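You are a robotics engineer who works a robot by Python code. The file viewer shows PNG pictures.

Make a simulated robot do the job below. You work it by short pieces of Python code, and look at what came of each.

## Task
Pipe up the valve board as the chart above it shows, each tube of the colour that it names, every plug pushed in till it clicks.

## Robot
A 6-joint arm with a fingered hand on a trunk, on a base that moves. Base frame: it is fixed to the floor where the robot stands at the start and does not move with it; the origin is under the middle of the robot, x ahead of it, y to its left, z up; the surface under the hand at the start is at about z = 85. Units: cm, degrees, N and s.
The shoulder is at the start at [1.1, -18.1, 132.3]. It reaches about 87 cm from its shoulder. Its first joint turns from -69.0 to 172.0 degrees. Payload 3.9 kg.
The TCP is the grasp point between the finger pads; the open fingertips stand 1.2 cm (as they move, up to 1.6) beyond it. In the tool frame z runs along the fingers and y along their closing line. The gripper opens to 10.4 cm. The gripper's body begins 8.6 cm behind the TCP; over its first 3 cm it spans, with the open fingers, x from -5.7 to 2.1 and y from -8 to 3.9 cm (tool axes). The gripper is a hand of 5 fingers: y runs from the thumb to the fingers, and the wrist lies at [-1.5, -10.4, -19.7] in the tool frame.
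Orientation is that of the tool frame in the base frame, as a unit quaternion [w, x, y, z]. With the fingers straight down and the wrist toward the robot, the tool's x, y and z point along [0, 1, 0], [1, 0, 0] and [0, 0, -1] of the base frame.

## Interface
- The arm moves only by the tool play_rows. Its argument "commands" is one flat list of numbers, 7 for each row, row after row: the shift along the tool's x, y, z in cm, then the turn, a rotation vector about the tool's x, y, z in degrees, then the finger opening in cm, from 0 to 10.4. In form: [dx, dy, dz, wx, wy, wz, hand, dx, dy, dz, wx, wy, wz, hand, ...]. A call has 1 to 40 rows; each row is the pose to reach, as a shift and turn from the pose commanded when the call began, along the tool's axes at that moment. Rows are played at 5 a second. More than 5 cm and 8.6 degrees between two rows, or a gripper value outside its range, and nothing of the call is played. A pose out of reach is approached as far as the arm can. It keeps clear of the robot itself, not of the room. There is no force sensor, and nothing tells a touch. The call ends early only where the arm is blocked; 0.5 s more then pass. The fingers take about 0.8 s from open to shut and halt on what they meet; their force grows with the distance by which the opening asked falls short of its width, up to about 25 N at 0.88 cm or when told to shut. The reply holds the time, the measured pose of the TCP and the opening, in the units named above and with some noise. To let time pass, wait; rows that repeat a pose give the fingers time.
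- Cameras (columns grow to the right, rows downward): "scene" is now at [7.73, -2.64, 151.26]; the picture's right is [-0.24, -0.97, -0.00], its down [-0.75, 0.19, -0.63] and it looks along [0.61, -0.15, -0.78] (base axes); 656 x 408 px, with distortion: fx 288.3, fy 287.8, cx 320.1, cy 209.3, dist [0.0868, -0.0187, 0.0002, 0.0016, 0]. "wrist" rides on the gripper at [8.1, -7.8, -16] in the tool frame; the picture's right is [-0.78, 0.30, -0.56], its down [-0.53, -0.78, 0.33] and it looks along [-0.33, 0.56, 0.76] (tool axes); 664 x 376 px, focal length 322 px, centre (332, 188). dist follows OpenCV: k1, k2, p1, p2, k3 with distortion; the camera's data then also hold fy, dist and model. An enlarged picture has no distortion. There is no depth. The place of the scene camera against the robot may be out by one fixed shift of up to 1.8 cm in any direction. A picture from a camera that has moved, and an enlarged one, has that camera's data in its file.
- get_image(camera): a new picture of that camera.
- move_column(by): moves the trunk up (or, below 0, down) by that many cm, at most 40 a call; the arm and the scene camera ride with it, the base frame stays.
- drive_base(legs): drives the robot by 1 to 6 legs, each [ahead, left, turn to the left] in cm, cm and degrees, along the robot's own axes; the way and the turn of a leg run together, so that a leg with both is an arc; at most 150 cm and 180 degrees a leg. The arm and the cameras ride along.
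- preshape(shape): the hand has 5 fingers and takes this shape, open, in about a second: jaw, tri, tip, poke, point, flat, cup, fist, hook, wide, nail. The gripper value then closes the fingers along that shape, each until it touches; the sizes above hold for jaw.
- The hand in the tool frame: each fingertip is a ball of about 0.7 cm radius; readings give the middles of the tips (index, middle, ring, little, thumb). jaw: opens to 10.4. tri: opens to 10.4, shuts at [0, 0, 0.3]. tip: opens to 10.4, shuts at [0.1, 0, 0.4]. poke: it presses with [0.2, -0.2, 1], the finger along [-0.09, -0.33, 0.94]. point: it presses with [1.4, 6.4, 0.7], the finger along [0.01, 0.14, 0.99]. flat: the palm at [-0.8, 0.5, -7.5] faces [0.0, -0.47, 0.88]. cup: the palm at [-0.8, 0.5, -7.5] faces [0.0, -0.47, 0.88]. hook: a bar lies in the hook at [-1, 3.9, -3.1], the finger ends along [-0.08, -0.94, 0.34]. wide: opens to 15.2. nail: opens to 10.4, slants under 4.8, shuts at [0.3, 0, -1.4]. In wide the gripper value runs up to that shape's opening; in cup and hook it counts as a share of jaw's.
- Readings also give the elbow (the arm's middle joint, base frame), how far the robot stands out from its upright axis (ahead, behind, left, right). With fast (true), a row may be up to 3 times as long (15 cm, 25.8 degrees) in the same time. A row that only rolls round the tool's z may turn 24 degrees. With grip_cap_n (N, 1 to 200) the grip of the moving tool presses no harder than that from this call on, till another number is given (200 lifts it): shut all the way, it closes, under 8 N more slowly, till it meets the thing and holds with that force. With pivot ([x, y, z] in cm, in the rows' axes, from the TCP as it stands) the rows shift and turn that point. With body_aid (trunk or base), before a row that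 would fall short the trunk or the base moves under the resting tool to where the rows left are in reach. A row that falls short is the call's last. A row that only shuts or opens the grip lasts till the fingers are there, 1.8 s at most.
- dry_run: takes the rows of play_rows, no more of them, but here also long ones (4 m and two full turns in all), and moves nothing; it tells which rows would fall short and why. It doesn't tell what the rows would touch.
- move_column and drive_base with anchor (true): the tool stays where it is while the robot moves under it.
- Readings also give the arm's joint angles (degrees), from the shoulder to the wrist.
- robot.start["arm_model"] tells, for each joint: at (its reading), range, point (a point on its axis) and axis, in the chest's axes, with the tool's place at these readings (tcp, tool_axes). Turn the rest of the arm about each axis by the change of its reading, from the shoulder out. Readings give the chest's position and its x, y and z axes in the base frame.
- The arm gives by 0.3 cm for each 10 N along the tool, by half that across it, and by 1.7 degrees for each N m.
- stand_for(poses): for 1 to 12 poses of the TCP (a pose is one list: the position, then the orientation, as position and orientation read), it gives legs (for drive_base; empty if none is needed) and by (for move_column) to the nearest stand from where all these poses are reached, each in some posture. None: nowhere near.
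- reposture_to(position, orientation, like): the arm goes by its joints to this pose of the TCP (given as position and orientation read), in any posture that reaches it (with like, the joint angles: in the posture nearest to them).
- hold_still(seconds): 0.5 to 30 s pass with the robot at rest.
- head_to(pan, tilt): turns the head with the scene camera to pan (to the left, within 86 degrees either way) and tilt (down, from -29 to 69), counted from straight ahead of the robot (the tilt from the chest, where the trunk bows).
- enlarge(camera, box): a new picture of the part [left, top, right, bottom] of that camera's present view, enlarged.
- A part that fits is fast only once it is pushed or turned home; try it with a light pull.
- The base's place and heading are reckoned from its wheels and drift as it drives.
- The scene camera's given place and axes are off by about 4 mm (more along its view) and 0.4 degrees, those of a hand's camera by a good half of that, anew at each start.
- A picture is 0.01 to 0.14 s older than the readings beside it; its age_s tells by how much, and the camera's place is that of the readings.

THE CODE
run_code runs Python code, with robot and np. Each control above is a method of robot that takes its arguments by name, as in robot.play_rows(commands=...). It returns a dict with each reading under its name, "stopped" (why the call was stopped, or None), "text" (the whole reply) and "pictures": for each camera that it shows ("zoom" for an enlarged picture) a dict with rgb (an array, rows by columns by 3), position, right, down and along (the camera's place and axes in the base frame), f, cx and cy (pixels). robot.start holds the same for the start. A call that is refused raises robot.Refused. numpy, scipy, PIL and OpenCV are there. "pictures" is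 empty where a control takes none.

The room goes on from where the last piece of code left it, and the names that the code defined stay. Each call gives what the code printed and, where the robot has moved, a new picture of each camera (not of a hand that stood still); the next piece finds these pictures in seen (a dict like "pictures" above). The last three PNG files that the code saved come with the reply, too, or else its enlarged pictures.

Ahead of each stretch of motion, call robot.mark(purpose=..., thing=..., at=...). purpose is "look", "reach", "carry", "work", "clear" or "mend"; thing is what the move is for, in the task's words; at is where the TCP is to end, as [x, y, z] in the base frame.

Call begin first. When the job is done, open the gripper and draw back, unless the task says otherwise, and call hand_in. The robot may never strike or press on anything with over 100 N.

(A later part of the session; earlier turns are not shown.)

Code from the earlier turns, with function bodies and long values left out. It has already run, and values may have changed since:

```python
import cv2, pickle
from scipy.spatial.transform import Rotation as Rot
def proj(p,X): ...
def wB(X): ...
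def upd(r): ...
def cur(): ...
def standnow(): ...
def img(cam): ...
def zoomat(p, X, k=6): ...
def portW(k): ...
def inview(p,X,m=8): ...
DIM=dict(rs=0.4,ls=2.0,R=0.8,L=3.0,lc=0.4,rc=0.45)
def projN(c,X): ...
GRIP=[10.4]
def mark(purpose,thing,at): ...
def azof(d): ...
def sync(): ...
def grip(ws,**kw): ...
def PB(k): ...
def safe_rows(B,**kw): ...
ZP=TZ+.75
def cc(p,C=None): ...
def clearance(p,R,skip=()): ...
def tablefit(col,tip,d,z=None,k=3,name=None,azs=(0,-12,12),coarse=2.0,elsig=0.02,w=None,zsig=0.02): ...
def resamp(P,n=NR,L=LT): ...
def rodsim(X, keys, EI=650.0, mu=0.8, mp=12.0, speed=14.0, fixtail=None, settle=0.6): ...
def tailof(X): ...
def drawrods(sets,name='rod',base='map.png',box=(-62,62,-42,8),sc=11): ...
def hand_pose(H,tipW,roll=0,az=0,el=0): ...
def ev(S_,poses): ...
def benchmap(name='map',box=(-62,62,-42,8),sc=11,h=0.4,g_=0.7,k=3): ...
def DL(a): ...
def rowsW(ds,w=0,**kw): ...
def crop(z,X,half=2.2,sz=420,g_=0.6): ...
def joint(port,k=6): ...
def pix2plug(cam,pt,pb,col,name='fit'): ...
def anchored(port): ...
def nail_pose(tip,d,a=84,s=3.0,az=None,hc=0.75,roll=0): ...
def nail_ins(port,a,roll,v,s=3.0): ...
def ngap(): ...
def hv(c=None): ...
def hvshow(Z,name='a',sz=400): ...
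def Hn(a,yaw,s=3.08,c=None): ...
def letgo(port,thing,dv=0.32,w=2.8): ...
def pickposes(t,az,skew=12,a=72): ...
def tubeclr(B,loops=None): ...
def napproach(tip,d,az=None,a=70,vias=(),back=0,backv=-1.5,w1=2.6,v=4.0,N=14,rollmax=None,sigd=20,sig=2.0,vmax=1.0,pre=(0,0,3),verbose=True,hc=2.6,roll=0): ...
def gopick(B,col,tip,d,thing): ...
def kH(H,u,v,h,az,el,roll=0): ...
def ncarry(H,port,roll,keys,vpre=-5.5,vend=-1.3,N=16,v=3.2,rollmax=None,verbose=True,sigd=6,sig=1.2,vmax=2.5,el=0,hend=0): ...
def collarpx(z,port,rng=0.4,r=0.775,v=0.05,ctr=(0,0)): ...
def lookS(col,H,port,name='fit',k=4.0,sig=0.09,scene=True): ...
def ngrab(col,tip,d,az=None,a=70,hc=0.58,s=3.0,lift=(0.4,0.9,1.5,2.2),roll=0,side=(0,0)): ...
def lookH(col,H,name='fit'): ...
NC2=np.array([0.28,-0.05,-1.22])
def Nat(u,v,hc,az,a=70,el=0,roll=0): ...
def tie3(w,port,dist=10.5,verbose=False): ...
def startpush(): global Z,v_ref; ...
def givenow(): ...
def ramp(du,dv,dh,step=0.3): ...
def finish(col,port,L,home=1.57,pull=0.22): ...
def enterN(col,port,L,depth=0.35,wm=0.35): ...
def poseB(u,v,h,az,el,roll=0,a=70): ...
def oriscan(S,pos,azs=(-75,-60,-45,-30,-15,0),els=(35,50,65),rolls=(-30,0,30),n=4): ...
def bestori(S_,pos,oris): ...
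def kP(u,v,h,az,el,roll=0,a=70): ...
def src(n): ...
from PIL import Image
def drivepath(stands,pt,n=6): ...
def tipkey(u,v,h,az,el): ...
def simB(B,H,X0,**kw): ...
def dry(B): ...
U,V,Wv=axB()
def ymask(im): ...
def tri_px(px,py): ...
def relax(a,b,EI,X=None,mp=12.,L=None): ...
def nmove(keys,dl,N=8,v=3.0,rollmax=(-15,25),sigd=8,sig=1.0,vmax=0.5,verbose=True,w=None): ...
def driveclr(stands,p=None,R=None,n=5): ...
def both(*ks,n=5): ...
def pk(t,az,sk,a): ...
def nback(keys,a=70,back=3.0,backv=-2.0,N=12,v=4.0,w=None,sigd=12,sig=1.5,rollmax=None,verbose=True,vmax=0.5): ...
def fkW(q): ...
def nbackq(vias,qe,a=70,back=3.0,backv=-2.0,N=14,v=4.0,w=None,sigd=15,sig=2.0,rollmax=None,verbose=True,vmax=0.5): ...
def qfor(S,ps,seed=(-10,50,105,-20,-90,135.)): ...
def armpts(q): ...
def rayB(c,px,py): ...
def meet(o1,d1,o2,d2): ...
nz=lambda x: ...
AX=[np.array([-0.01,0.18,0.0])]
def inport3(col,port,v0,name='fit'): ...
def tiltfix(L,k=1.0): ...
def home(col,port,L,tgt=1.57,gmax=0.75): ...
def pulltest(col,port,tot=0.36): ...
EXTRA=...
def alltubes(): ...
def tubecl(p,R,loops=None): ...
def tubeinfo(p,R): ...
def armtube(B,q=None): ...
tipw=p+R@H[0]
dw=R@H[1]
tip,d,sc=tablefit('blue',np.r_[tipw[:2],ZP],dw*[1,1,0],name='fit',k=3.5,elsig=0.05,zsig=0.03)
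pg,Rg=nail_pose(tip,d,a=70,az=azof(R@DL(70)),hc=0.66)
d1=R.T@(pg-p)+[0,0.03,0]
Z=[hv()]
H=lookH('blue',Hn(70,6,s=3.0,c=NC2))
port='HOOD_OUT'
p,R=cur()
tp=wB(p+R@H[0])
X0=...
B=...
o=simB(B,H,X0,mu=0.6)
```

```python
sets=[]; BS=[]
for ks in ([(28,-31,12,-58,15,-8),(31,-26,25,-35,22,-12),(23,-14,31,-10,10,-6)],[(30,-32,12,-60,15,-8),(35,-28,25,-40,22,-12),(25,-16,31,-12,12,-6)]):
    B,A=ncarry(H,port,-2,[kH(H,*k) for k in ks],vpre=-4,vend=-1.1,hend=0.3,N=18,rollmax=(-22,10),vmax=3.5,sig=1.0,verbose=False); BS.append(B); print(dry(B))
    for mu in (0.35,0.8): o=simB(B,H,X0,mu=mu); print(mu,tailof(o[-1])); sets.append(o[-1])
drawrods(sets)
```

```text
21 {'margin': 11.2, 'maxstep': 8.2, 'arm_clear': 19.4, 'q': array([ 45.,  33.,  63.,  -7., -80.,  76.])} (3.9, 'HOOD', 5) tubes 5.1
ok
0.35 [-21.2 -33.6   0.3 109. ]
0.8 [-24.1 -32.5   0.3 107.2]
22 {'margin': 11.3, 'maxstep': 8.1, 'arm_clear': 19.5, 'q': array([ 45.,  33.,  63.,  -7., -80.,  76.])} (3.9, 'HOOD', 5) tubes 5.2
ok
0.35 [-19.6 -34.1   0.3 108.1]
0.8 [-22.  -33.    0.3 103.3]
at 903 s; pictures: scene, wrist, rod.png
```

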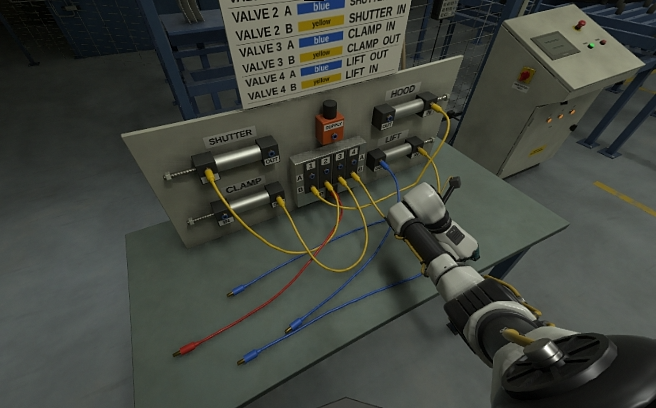

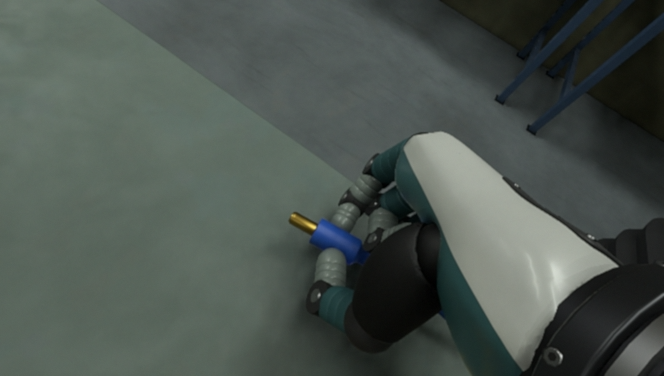

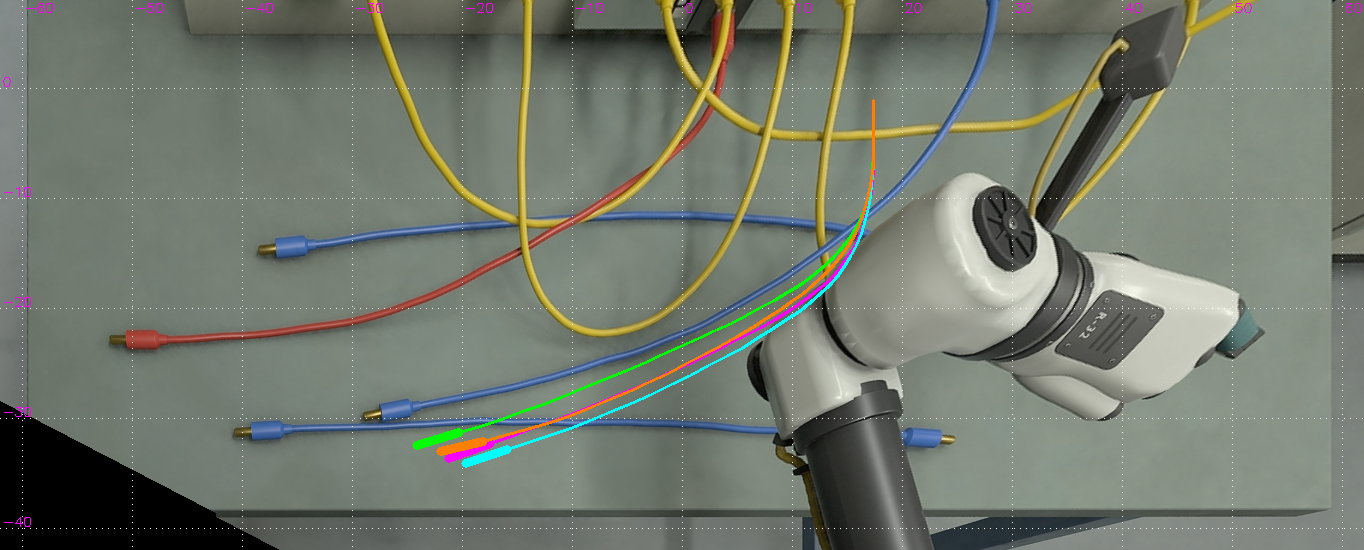

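```python
B=BS[0]; mark('carry','blue tube plug to HOOD OUT',B[-1,:3]); r=safe_rows(B,grip_cap_n=18); print(r.get('stopped')); L=lookS('blue',H,port); benchmap()
```

```text
21 rows; err uvh [-0.23 -0.15  0.02] ang 0.35 w 0.9 tcp [17.22 -3.94 26.05]
None
t 908.4 s 2.98 a 72.8 yaw 6.4 pts [53, 13] REL [-0.33 -1.09  0.27] az 0.8 el 3.8 gap 2.59 
   mono [-0.43 -1.1   0.41] face 2.9 59 (sil 11.8 ) axoff [-0.07  0.23  0.14] off [0. 0. 0.] []
at 909 s; pictures: scene, wrist, fit.png, map.png
```

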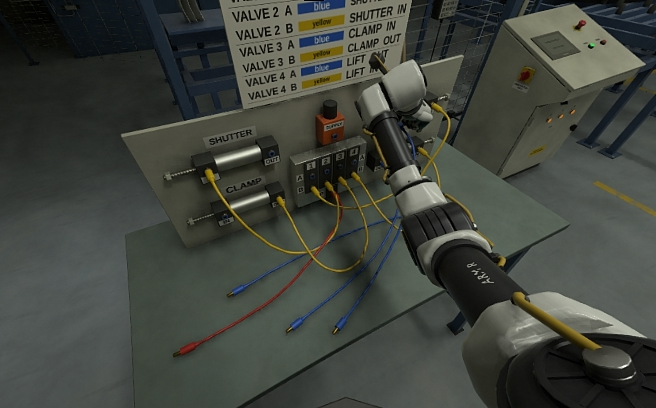

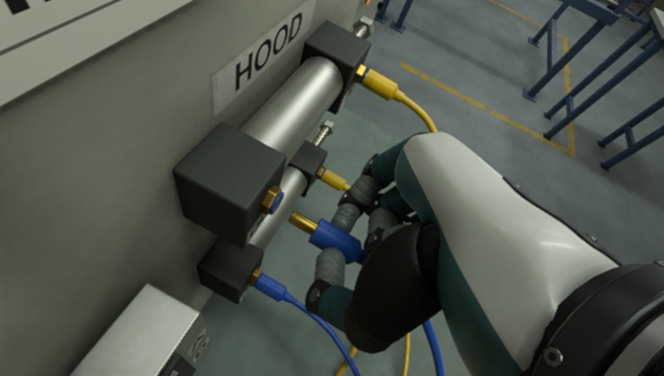

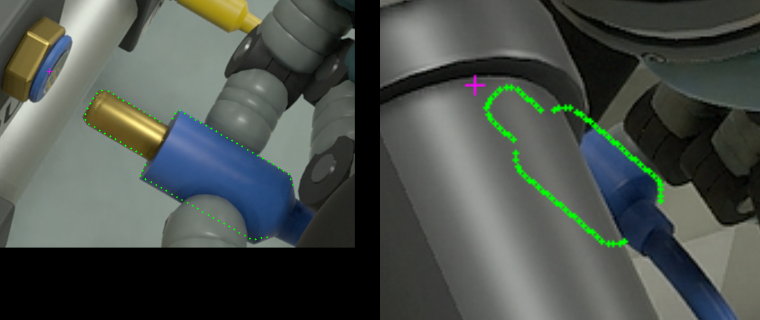

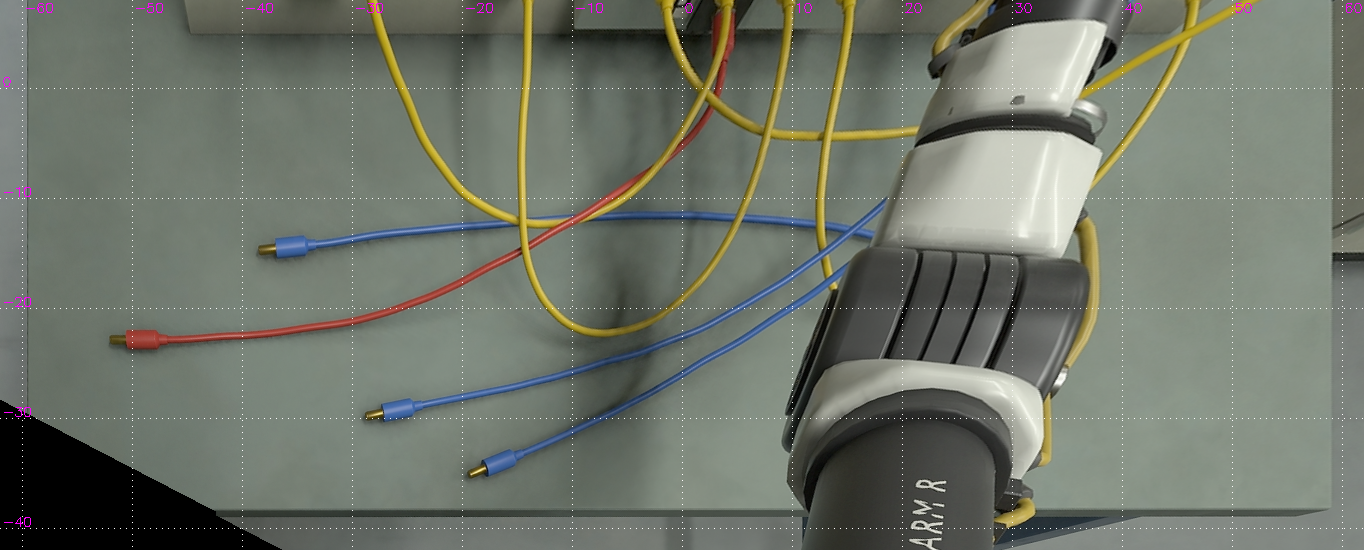

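```python
w=sync(); z=zoomat(w,portW(port),6); px,s_,sc_=collarpx(z,port); pe=proj(cc(z),portW(port)+0.05*V); print(px,s_,sc_,pe)
im=z['rgb'].copy(); th=np.linspace(0,2*np.pi,60); ring=portW(port)+0.05*V+0.8*(np.cos(th)[:,None]*U+np.sin(th)[:,None]*Wv); P=projN(cc(z),ring)
for q_ in P: cv2.circle(im,tuple(int(x) for x in q_),1,(255,0,255),-1)
for q_ in P+(px-pe): cv2.circle(im,tuple(int(x) for x in q_),1,(0,255,0),-1)
Image.fromarray(im).resize((1328,752)).save('a.png'); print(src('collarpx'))
```

```text
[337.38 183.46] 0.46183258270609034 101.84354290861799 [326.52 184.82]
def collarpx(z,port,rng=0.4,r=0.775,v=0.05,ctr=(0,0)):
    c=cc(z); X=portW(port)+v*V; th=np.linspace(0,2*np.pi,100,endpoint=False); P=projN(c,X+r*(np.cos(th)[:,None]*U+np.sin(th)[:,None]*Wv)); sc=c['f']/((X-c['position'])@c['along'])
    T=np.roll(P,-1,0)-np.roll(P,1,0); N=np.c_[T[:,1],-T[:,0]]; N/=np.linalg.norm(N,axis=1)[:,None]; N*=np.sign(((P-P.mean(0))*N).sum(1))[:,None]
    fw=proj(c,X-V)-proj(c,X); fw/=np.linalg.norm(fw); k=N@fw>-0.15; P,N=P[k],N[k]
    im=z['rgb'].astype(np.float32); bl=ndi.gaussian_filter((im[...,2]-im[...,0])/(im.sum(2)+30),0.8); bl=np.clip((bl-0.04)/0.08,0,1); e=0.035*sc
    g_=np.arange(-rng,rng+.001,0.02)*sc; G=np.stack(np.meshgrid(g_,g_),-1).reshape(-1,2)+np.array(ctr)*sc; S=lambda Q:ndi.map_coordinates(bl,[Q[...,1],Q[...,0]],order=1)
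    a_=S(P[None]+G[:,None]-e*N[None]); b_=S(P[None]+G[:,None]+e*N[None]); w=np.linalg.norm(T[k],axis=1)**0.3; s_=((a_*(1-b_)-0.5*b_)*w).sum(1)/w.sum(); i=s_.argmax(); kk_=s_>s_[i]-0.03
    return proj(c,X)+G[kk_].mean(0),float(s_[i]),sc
at 909 s; pictures: a.png
```

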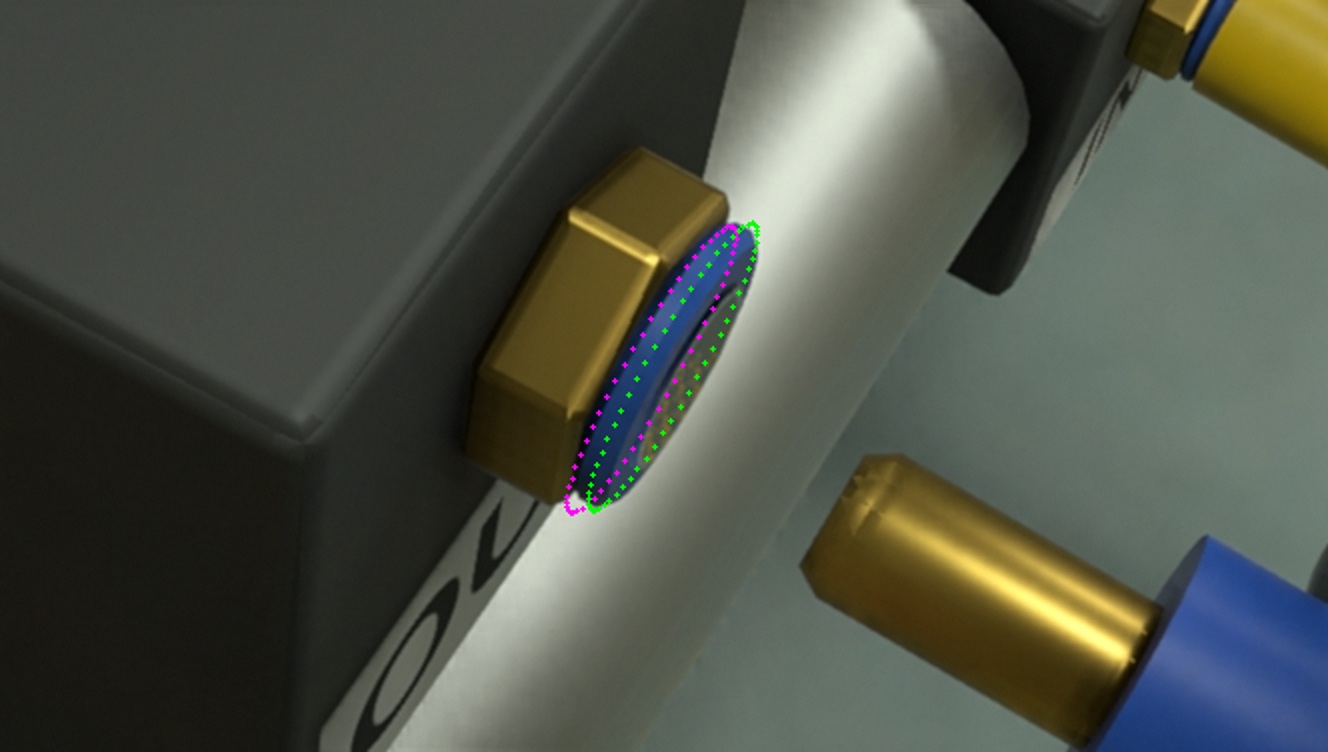

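```python
TIE3SRC=src('tie3').replace("0.52 if single","0.42 if single"); exec(TIE3SRC,globals())
L=lookS('blue',L['H'],port,scene=False); AX[0]=np.array([-0.03,0.18,0.06])
assert abs(azof(L['d']))<7 and abs(L['d'][2])<0.12 and np.abs(L['rel'][[0,2]]).max()<0.7
mark('work','blue tube plug into HOOD OUT',cur()[0]+2.6*V); L,ok=enterN('blue',port,L,depth=0.38); print(ok,givenow())
```

```text
t 908.4 s 2.96 a 72.7 yaw 6.3 pts [57] REL [-0.49 -1.02  0.4 ] az 0.9 el 3.7 gap 2.59 
   mono [-0.49 -1.02  0.4 ] face 2.9 62 (sil 12.1 ) axoff [-0.02  0.14 -0.  ] off [-0.06  0.08 -0.02] [('HOOD_OUT', 0.46, 0.1)]
t 910.1 depth (0.29, 0.95) off [-0.02  0.08 -0.  ] 1 cmd 1.4 moved 1.37 pinch [-0.06 -2.61 -0.36] [ 2.59 -0.17 -1.41 -1.53  0.35  0.36]
   depth 0.34 az 1.4 el 2.0 a 70.9 pts 34 face 1.2 71 fit 1.6 axis at pinch [ 0.36 -2.59 -0.3 ]
True 0.03157298280840459
at 910 s; pictures: scene, wrist, a.png, fit.png
```

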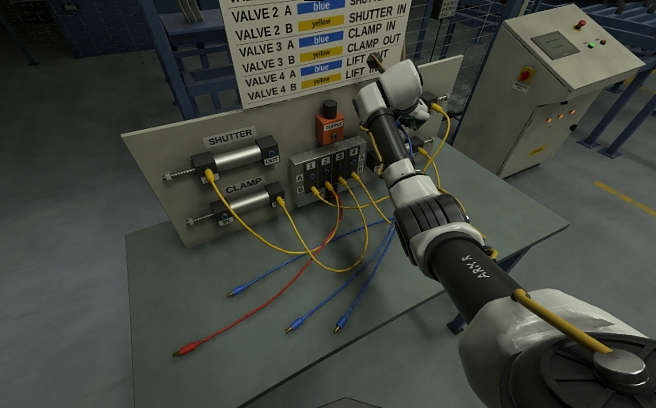

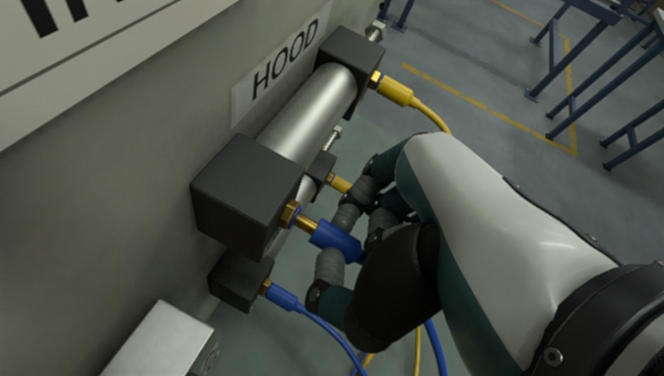

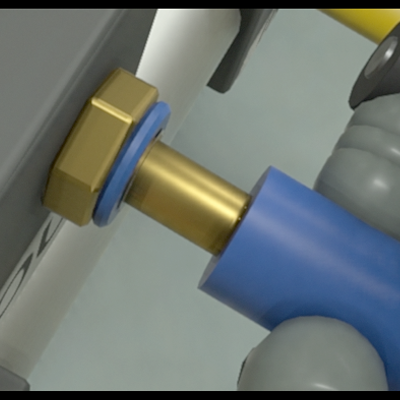

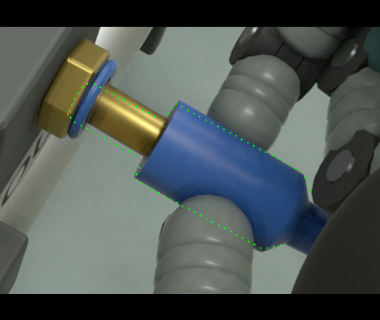

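```python
L,ok=home('blue',port,L); print(ok)
```

```text
t 911.2 depth (0.87, 0.95) off [-0.1   0.11 -0.04] 1 cmd 2.13 moved 1.98 pinch [-0.04 -2.   -0.05] [ 2.32 -0.13 -1.44 -1.61  0.32  0.35]
   depth 0.91 az 1.2 el 1.1 a 69.9 pts 42 face 0.7 71 fit 0.8 axis at pinch [ 0.14 -1.99 -0.11]
   give 0.15 s 2.92
t 912.5 depth (1.07, 0.5) off [-0.03  0.05 -0.01] 1 cmd 3.24 moved 2.42 pinch [ 0.11 -1.74 -0.14] [ 2.34 -0.14 -1.44 -1.62  0.32  0.09]
   depth 1.34 az 3.2 el -0.6 a 68.4 pts 25 face -0.1 69 fit 0.3 axis at pinch [ 0.29 -1.73 -0.2 ]
   give 0.82 s 3.08
t 913.4 depth (1.19, 0.62) off [-0.08  0.1  -0.04] 1 cmd 3.39 moved 2.51 pinch [ 0.09 -1.62 -0.12] [ 2.42 -0.1  -1.43 -1.62  0.27  0.09]
   depth 1.22 az 2.1 el -1.1 a 67.7 pts 37 face -0.2 69 fit 0.2 axis at pinch [ 0.27 -1.6  -0.18]
   give 0.88 s 2.83
t 914.1 depth (1.63, 0.53) off [0. 0. 0.] 0 cmd 3.54 moved 2.8 pinch [ 0.13 -1.42 -0.08] [ 2.31 -0.04 -1.43 -1.62  0.27  0.1 ]
   depth 1.6 az 2.7 el 1.6 a 70.7 pts 30 face 2.3 66 fit 2.5 axis at pinch [ 0.31 -1.41 -0.14]
   give 0.74 s 3.02
True
at 914 s; pictures: scene, wrist, a.png, fit.png
```

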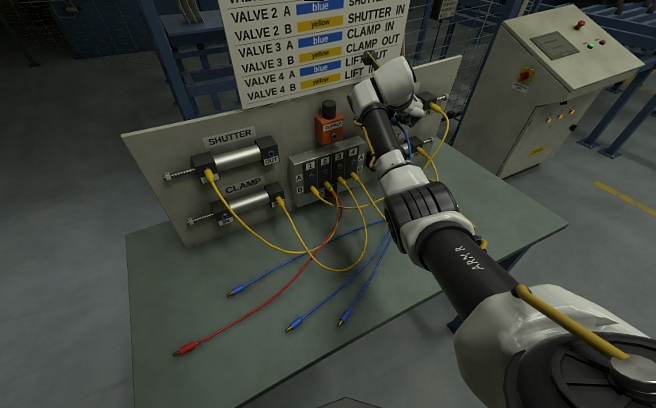

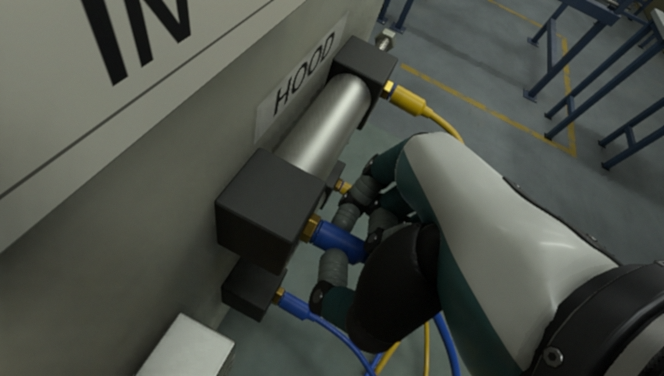

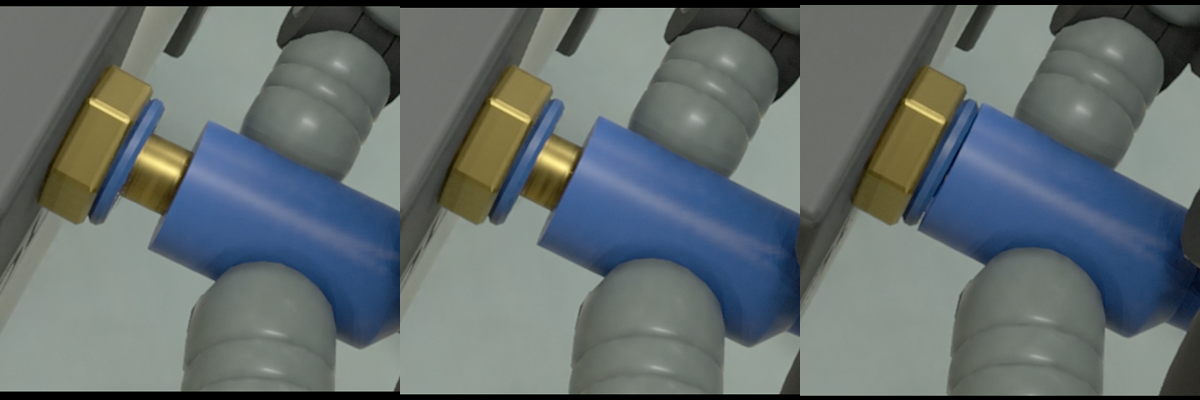

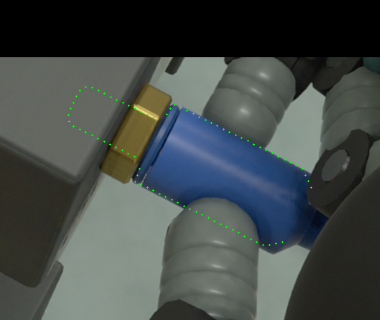

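```python
pulltest('blue',port,0.42); Image.fromarray((255*(np.hstack([joint(k)[:400,:400] for k in (port,'HOOD_IN','LIFT_OUT')])/255.)**0.75).astype(np.uint8)).save('a.png')
```

```text
t 915.0 depth (1.58, 0.51) off [0. 0. 0.] 0 cmd 2.38 moved 2.59 pinch [ 0.02 -1.55 -0.09] [ 2.38 -0.08 -1.43 -1.5   0.27  0.23]
pull give -0.21
at 915 s; pictures: scene, wrist, a.png
```

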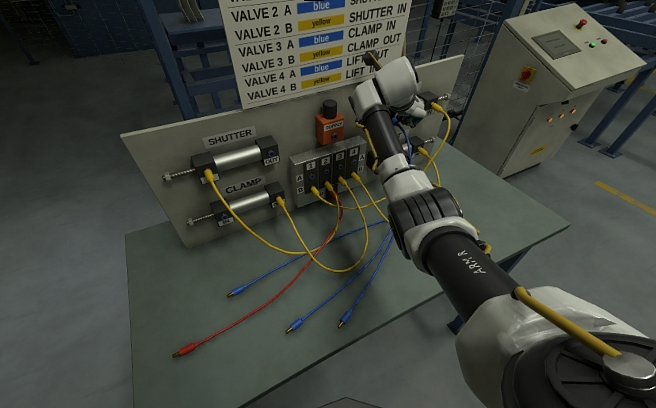

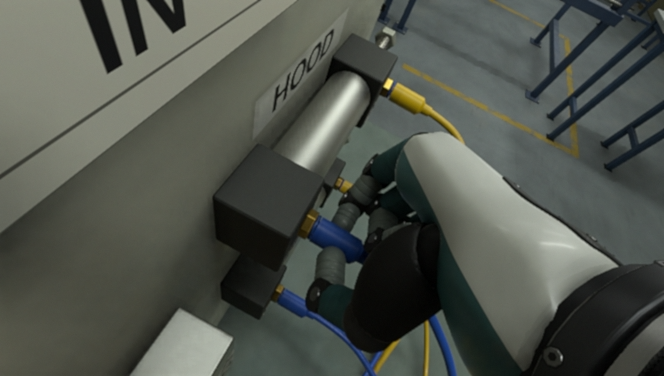

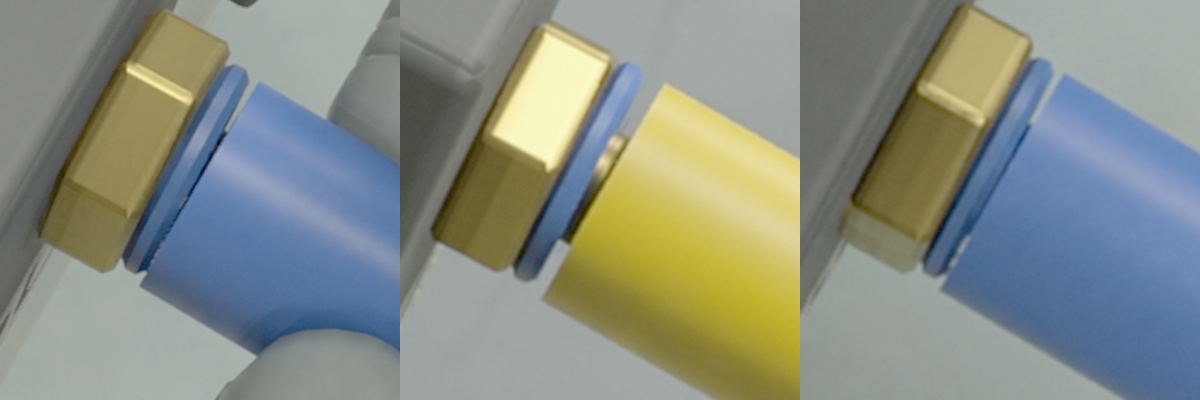

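```python
def joints(ports,name='a',cam=None):
    w=sync() if cam is None else img(cam); ims=[]
    for k in ports:
        X=portW(k)-0.3*V
        if not inview(w,X,8): continue
        z=zoomat(w,X,6); im=(255*(crop(z,X,half=1.3,sz=330)/255.)**0.75).astype(np.uint8).copy(); cv2.putText(im,k,(4,18),0,0.6,(255,0,255),2); ims.append(im)
    while len(ims)%4 and len(ims)>4: ims.append(np.zeros_like(ims[0]))
    Image.fromarray(np.vstack([np.hstack(ims[i:i+4]) for i in range(0,len(ims),4)])).save(name+'.png'); print('camera at',wB(w['position']).round(1))
joints(['HOOD_OUT','HOOD_IN','LIFT_IN','LIFT_OUT']); print(DIM)
S0=np.array([standnow()])
for r_ in (-30,-20,-10,0):
    for a_ in (62,70):
        M,Q=ev(S0,[(wB(nail_ins('HOOD_IN',a_,r_,v_)[0]),0,r_,0,a_) for v_ in (1.4,2.5)]); p_,R_=nail_ins('HOOD_IN',a_,r_,1.6); print(r_,a_,M.ravel().round(0),Q[1,0].round(0),clearance(p_,R_,skip=('portHOOD_IN',))[0])
```

```text
camera at [ 9.  -0.5 43.5]
{'rs': 0.376, 'ls': 1.585, 'R': 0.758, 'L': 2.55, 'lc': 0.4, 'rc': 0.45}
-30 62 [-61. -65.] [ 75.  38.   2. -89. -28. 136.] (1.7, 'HOOD', 0)
-30 70 [-66. -65.] [ 82.  37.   2. -90. -32. 131.] (1.6, 'HOOD', 5)
-20 62 [-61. -66.] [ 79.  38.   2. -69. -26. 119.] (1.7, 'HOOD', 0)
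-20 70 [-67. -71.] [ 84.  37.   2. -69. -33. 113.] (1.7, 'HOOD', 5)
-10 62 [-54. -55.] [ 60.  36.  27. -14. -47.  77.] (1.7, 'HOOD', 0)
-10 70 [-56. -57.] [ 62.  34.  27. -16. -53.  72.] (1.7, 'HOOD', 0)
0 62 [-56. -55.] [ 74.  37.   8. -13. -42.  74.] (1.7, 'HOOD', 0)
0 70 [-56. -58.] [ 78.  35.   5. -15. -48.  68.] (1.7, 'HOOD', 0)
at 915 s; pictures: a.png
```

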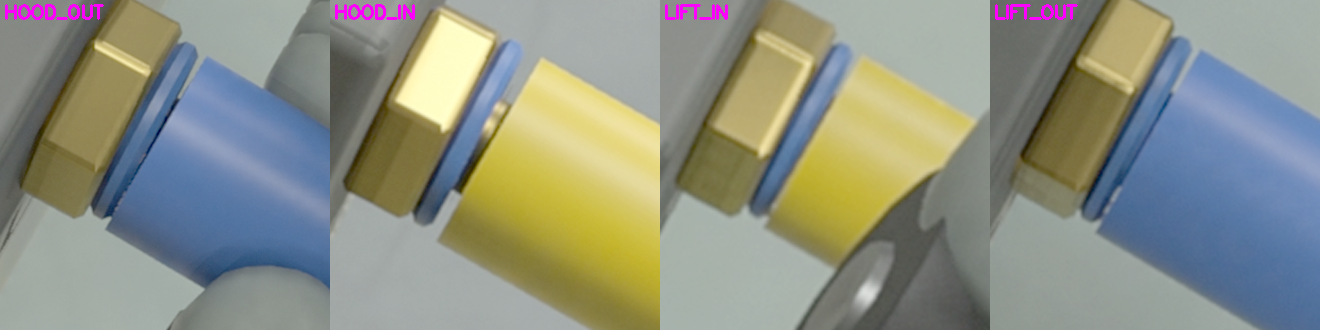

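```python
letgo('HOOD_OUT','blue tube plug in HOOD OUT',dv=0.18,w=2.5)
s=img('scene'); tip,d,sc=pix2plug('scene',(339,328),(350,312),'blue'); az=azof(d); t=wB(tip)
X1=resamp([(17.5,1.6,27.5),(17.5,-4,27.3),(17,-10,25),(14,-16,18),(8,-21,9),(0,-26,2.5),(-9,-30.5,0.3),t]); X1=rodsim(X1,[(17.5,1.6,27.5,0,0)],fixtail=X1[-3:].copy(),settle=1.0)[-1]; EXTRA['T1']=X1; print(X1[::3].round(0).astype(int).tolist())
S0=np.array([standnow()])
for sk in (0,10,20): M,Q=ev(S0,pickposes(t,az,sk,a=70)); print(sk,M.ravel().round(0),Q[:,0].round(0).tolist())
```

```text
plug [-17.61 -34.55   0.73] az 114.3 el -0.7 score 0.99
[[18, 2, 28], [17, -4, 27], [17, -9, 24], [15, -13, 19], [13, -16, 14], [11, -18, 9], [7, -21, 5], [3, -24, 2], [-2, -27, 1], [-7, -30, 0], [-13, -32, 0], [-18, -35, 1]]
0 [29. 22.] [[-24.0, 36.0, 115.0, 57.0, -52.0, -8.0], [-27.0, 44.0, 122.0, 58.0, -50.0, 1.0]]
10 [27. 20.] [[-27.0, 33.0, 117.0, 47.0, -48.0, 4.0], [-30.0, 40.0, 124.0, 46.0, -47.0, 14.0]]
20 [25. 18.] [[-29.0, 28.0, 119.0, 35.0, -46.0, 15.0], [-32.0, 35.0, 126.0, 33.0, -48.0, 25.0]]
at 917 s; pictures: scene, wrist, fit.png
```

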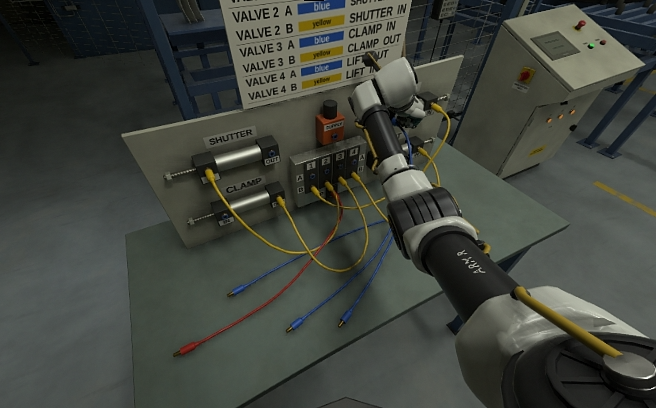

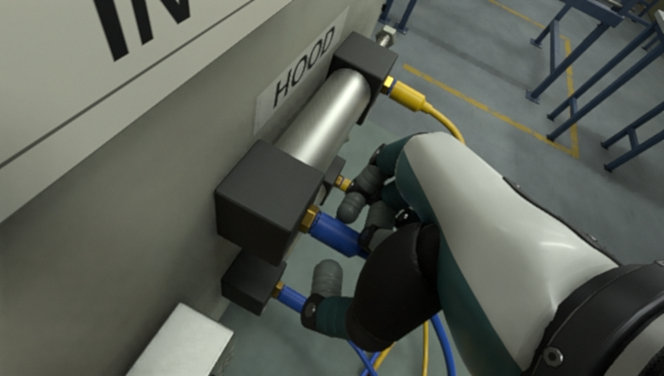

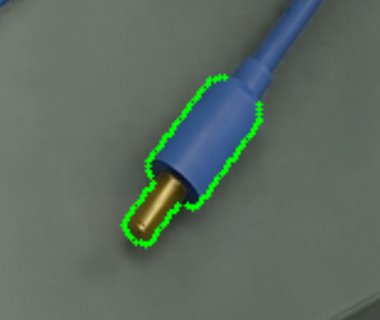

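```python
B=napproach(tip,d,az=az-4,a=70,vias=[kP(12,-9,32,10,5,0),kP(0,-17,25,40,10,5),kP(-11,-28,13,85,8,5)],back=3.5,backv=-0.8,w1=GRIP[0],hc=2.8,pre=(0,0,2.0),N=18,vmax=2.5); print(dry(B)); print(tubeclr(B)); print(armtube(B))
```

```text
[17. -3. 29.] az 7 el 1 roll -2 [ 49.  32.  62.  -9. -82.  73.] det -1.14
[14. -7. 30.] az 12 el 2 roll -3 [ 38.  35.  83.  -2. -90.  75.] det -1.01
[  9. -10.  29.] az 20 el 1 roll -3 [ 26.  39. 100.   6. -94.  76.] det -0.75
[  4. -13.  26.] az 30 el -1 roll -2 [ 16.  42. 112.  13. -94.  76.] det -0.52
[ -0. -17.  23.] az 42 el -3 roll 1 [  7.  45. 120.  21. -91.  73.] det -0.38
[ -4. -20.  20.] az 56 el -6 roll 4 [ -1.  47. 125.  28. -86.  67.] det -0.31
[ -8. -23.  16.] az 72 el -6 roll 8 [ -8.  49. 127.  35. -79.  57.] det -0.28
[-11. -27.  12.] az 87 el -4 roll 9 [-15.  49. 128.  41. -70.  43.] det -0.29
[-13. -30.   8.] az 101 el -1 roll 7 [-22.  46. 126.  47. -60.  26.] det -0.33
[-15. -33.   3.] az 110 el 0 roll 0 [-29.  42. 124.  52. -48.   6.] det -0.38
20 {'margin': 16.0, 'maxstep': 14.6, 'arm_clear': 19.4, 'q': array([-28.,  38., 120.,  52., -49.,   2.])} (4.4, 'portHOOD_OUT', 5) tubes 4.7
ok
[1.2, 2.5, 3.2, 4.7, 6.1, 8.0, 10.2, 12.1, 13.3, 12.1, 11.4, 10.4, 9.5, 8.7, 8.2, 8.1, 8.5, 8.3, 7.7, 7.3]
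[17.1, 18.9, 21.4, 23.9, 25.6, 26.7, 27.5, 28.1, 28.2, 28.1, 27.7, 27.3, 26.8, 26.1, 25.2, 23.7, 21.7, 20.5, 19.4, 18.9]
at 917 s; pictures: scene, wrist
```

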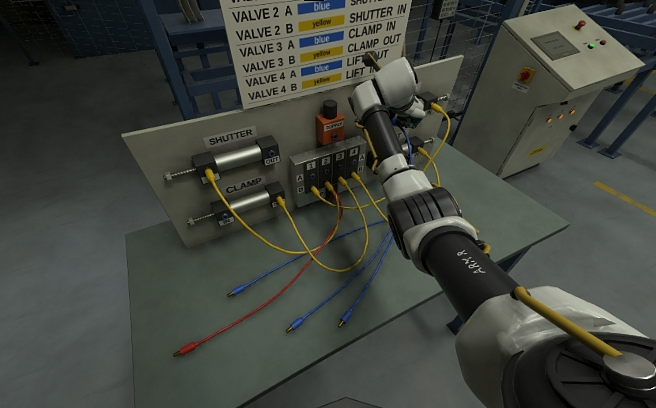

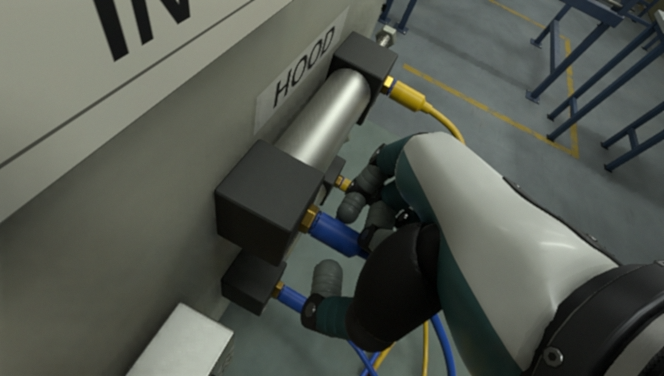

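```python
def grab(col,tip,d,az=None,a=68,side=(0,0),yaw=0):
    global Z
    Z=ngrab(col,tip,d,az=az,a=a,hc=0.6,side=side,lift=(0.4,0.9,1.5,2.0)); return lookH(col,Hn(a,yaw,s=3.0,c=NC2))
t0=tip.copy(); tip,d,sc=gopick(B,'blue',tip,d,'blue tube, free plug for VALVE 1 A'); assert sc>0.6 and np.linalg.norm(tip-t0)<0.7
H=grab('blue',tip,d,az=azof(d)-3,a=68)
```

```text
20 rows; err uvh [-0.17 -0.23  0.02] ang 0.51 w 2.47 tcp [-15.32 -33.59   1.38]
plug [-17.65 -34.75   0.75] az 114.8 el -0.3 score 0.84
923.5 [ 2.58 -0.11 -1.4  -1.61  0.39  0.33] 1.15 hc 0.76
924.2 [ 2.5  -0.12 -1.35 -1.53  0.3   0.25] 0.95 hc 0.82
926.3 [ 2.5  -0.12 -1.35 -1.53  0.3   0.25] 0.91 hc 2.74
t 926.3 s 3.09 a 66.5 yaw -2.9 pts 68 face 0.8 73 gap 2.5
at 926 s; pictures: scene, wrist, a.png, fit.png
```

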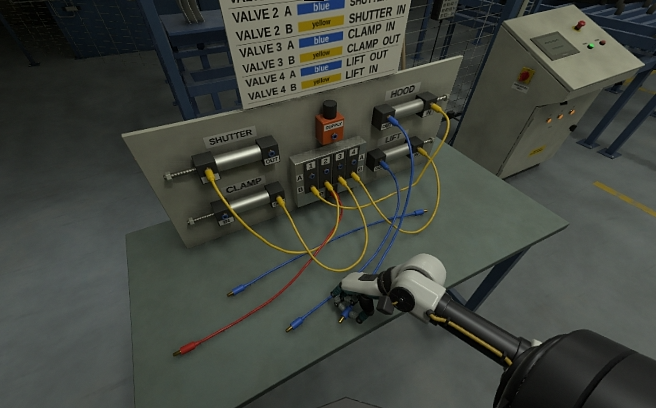

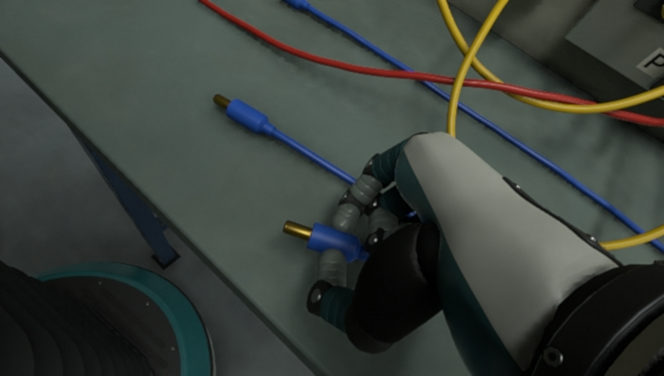

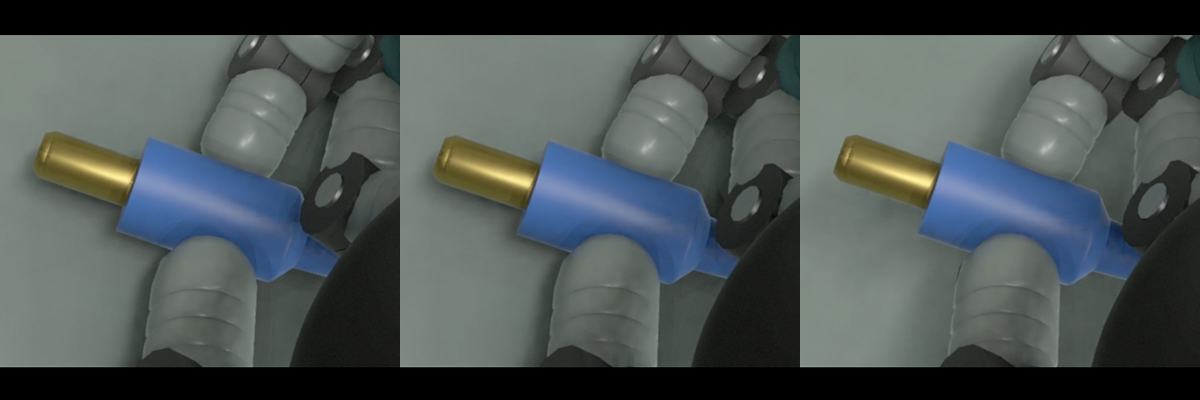

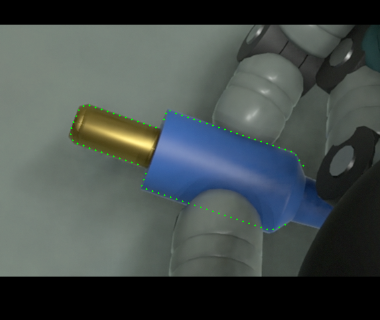

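```python
grip([0],grip_cap_n=25); Z=[hv()]; hvshow(Z); H=lookH('blue',H); port='1A'
print(Rot.from_matrix(cur()[1]).as_quat().round(2))
X1=EXTRA.pop('T1')
for r_ in (0,10,20,28):
    p_,R_=hand_pose(Hn(71,-2,s=3.05,c=NC2),portW(port)+1.6*V,roll=r_); print(r_,clearance(p_,R_,skip=('port'+port,)),tubeinfo(p_,R_)[:2])
```

```text
926.9 [ 2.42 -0.07 -1.26 -1.51  0.32  0.15] 0.85 hc 2.74
t 926.9 s 3.11 a 67.0 yaw -2.2 pts 70 face 0.9 73 gap 2.42
[ 0.46  0.87  0.09 -0.17]
0 [(0.8, 'port2A', 5), (1.1, 'SHUT', 'cam')] [(3.9, '1B', 0, [-7, -2, 12]), (4.2, '2B', 5, [-2, -2, 12])]
10 [(0.8, 'port2A', 5), (1.6, 'board', 'cam')] [(3.5, '2B', 5, [-2, -2, 12]), (3.8, '1B', 4, [-7, -2, 12])]
20 [(0.8, 'port2A', 5), (1.6, 'chart', 'cam')] [(2.9, '2B', 5, [-2, -2, 12]), (3.5, '1B', 4, [-7, -2, 12])]
28 [(0.8, 'port2A', 5), (1.5, 'supply', 'cam')] [(2.5, '2B', 5, [-2, -2, 12]), (3.2, '1B', 4, [-7, -2, 12])]
at 927 s; pictures: scene, wrist, a.png, fit.png
```

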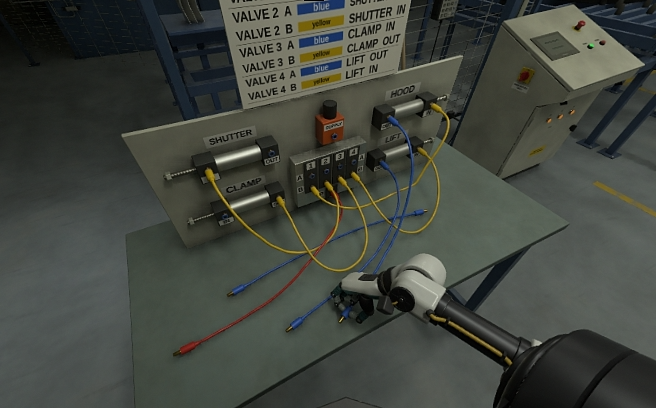

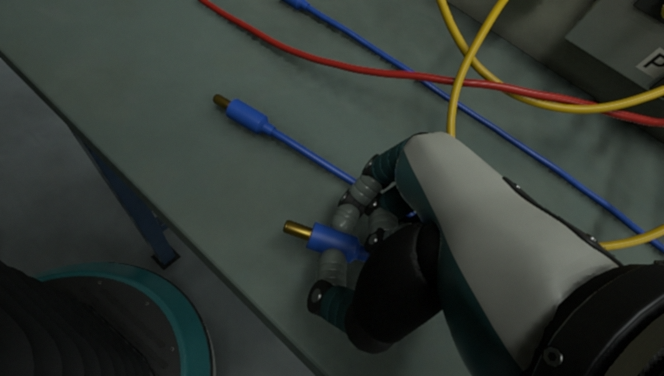

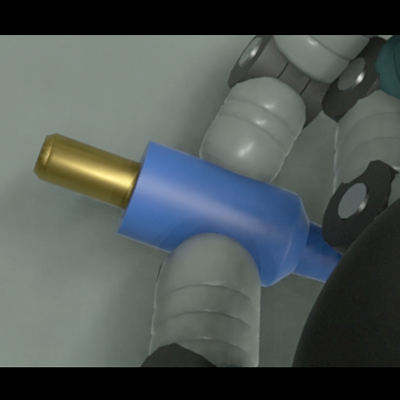

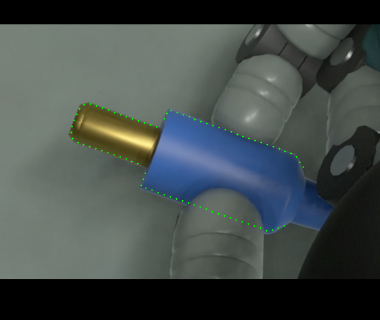

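```python
B,A=ncarry(H,port,12,[kH(H,-17,-29,10,80,8,3),kH(H,-14,-20,17,45,8,8),kH(H,-8.5,-10,18.5,12,3,10)],vpre=-4,vend=-1.0,hend=0.3,N=16,rollmax=(-10,25),vmax=3.5,sig=1.2,sigd=8); print(dry(B)); print(tubeclr(B)); print(armtube(B))
p,R=cur(); Xs=X1[::-1].copy(); o=simB(B,H,Xs,mu=0.6,fixtail=anchored('HOOD_OUT'))
for X in o[1::2]: print(X[:,1].min().round(1),X[5:-4:5].round(0).astype(int).tolist())
```

```text
[-15. -33.   1.] az 114 el -1 roll 0 [-27.  40. 118.  58. -49.  -1.] det -0.47
[-15. -32.   4.] az 101 el 3 roll 8 [-23.  41. 122.  51. -57.  22.] det -0.45
[-15. -30.   7.] az 86 el 4 roll 14 [-20.  40. 125.  43. -66.  42.] det -0.41
[-14. -27.  10.] az 71 el 3 roll 16 [-15.  37. 128.  34. -74.  59.] det -0.39
[-13. -24.  13.] az 56 el 4 roll 15 [ -9.  31. 128.  24. -82.  71.] det -0.41
[-12. -20.  15.] az 40 el 6 roll 14 [ -1.  24. 125.  13. -90.  79.] det -0.49
[-10. -16.  16.] az 25 el 6 roll 15 [  8.  17. 117.   2. -95.  86.] det -0.69
[ -8. -12.  17.] az 11 el 4 roll 15 [ 19.  11. 102. -10. -97.  92.] det -1.03
[-7. -7. 15.] az 0 el 0 roll 12 [ 31.   7.  82. -22. -95.  98.] det -1.42
23 {'margin': 15.9, 'maxstep': 9.1, 'arm_clear': 19.6, 'q': array([ 36.,   6.,  73., -22., -91., 100.])} (2.7, 'port2B', 5) tubes 3.4
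ok
[7.0, 6.9, 7.0, 7.3, 7.2, 7.3, 7.3, 7.3, 7.3, 7.5, 7.9, 8.4, 8.7, 8.6, 8.3, 7.9, 7.1, 6.1, 5.0, 4.1, 3.7, 3.5, 3.4]
[19.3, 19.7, 20.5, 21.5, 22.6, 23.7, 25.0, 25.9, 26.6, 26.5, 26.3, 25.9, 25.2, 24.2, 22.9, 21.4, 19.7, 17.7, 15.3, 13.2, 12.2, 11.8, 11.7]
-31.7 [[-8, -30, 5], [1, -26, 3], [10, -22, 6], [15, -17, 12], [17, -12, 21]]
-29.0 [[-7, -29, 9], [2, -28, 6], [10, -23, 7], [16, -18, 13], [17, -12, 21]]
-27.7 [[-7, -26, 14], [2, -28, 9], [11, -24, 8], [16, -18, 13], [18, -12, 21]]
-25.8 [[-6, -22, 16], [1, -26, 10], [10, -24, 8], [16, -18, 14], [18, -12, 21]]
-21.9 [[-6, -14, 15], [-1, -21, 10], [8, -22, 8], [15, -18, 14], [18, -12, 22]]
-20.2 [[-6, -11, 15], [-2, -18, 10], [7, -20, 8], [15, -18, 13], [17, -12, 22]]
at 927 s; pictures: scene, wrist
```

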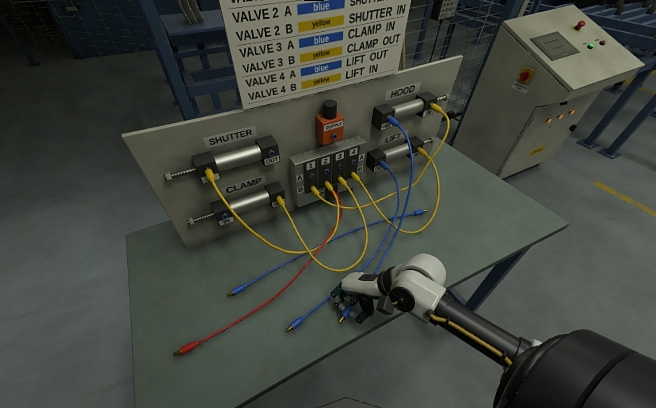

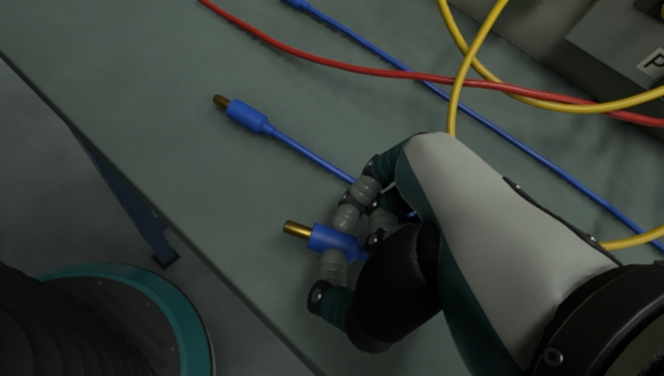

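```python
mark('carry','blue tube plug to VALVE 1 A',B[-1,:3]); r=safe_rows(B,grip_cap_n=18); print(r.get('stopped')); L=lookS('blue',H,port)
```

```text
23 rows; err uvh [ 0.05 -0.01 -0.11] ang 0.09 w 0.76 tcp [-7.04 -3.79 15.01]
None
t 932.8 s 3.07 a 73.7 yaw -3.4 pts [47, 0] REL [ 0.03 -0.79  0.19] az -0.4 el 6.8 gap 2.5 
   mono [ 0.03 -0.79  0.19] face 7.2 73 (sil 8.2 ) axoff [-0.03  0.14  0.13] off [0.01 0.19 0.02] [('3A', 0.78, 0.2)]
at 933 s; pictures: scene, wrist, fit.png
```

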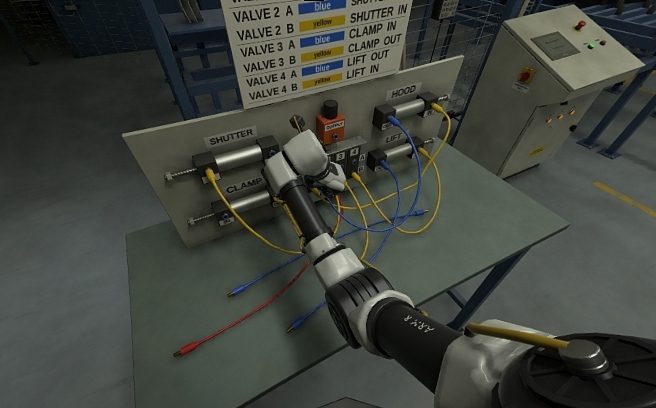

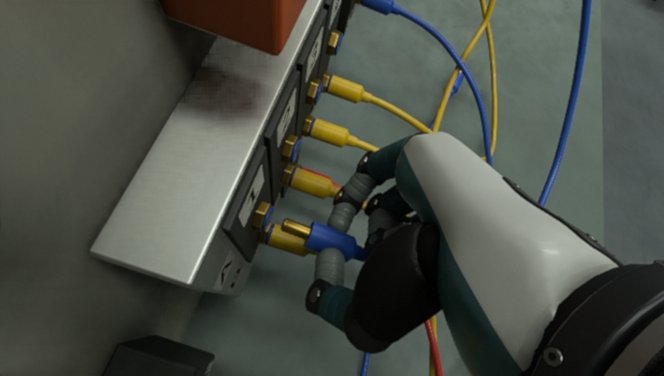

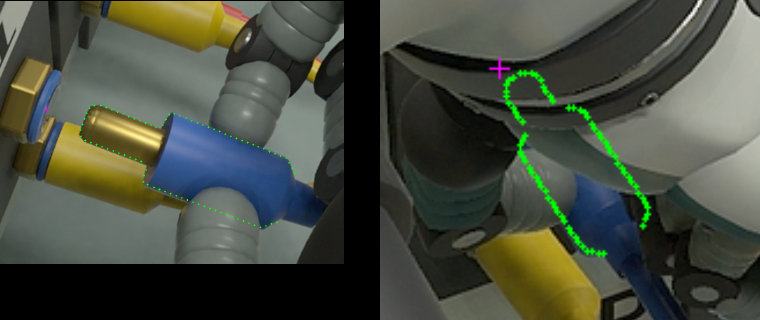

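```python
AX[0]=np.array([-0.03,0.14,0.12]); mark('work','blue tube plug into VALVE 1 A',cur()[0]+2.4*V); L,ok=enterN('blue',port,L,depth=0.38); print(ok,givenow())
```

```text
t 934.0 depth (0.34, 0.8) off [-0.    0.11  0.04] 3 cmd 1.17 moved 1.31 pinch [-0.31 -2.75  0.09] [ 2.45 -0.24 -1.42 -1.5   0.27  0.36]
   depth 0.38 az -3.1 el 3.8 a 71.3 pts 43 face 4.0 73 fit 3.8 axis at pinch [-0.19 -2.72 -0.09]
True -0.15383998549549327
at 934 s; pictures: scene, wrist, a.png, fit.png
```

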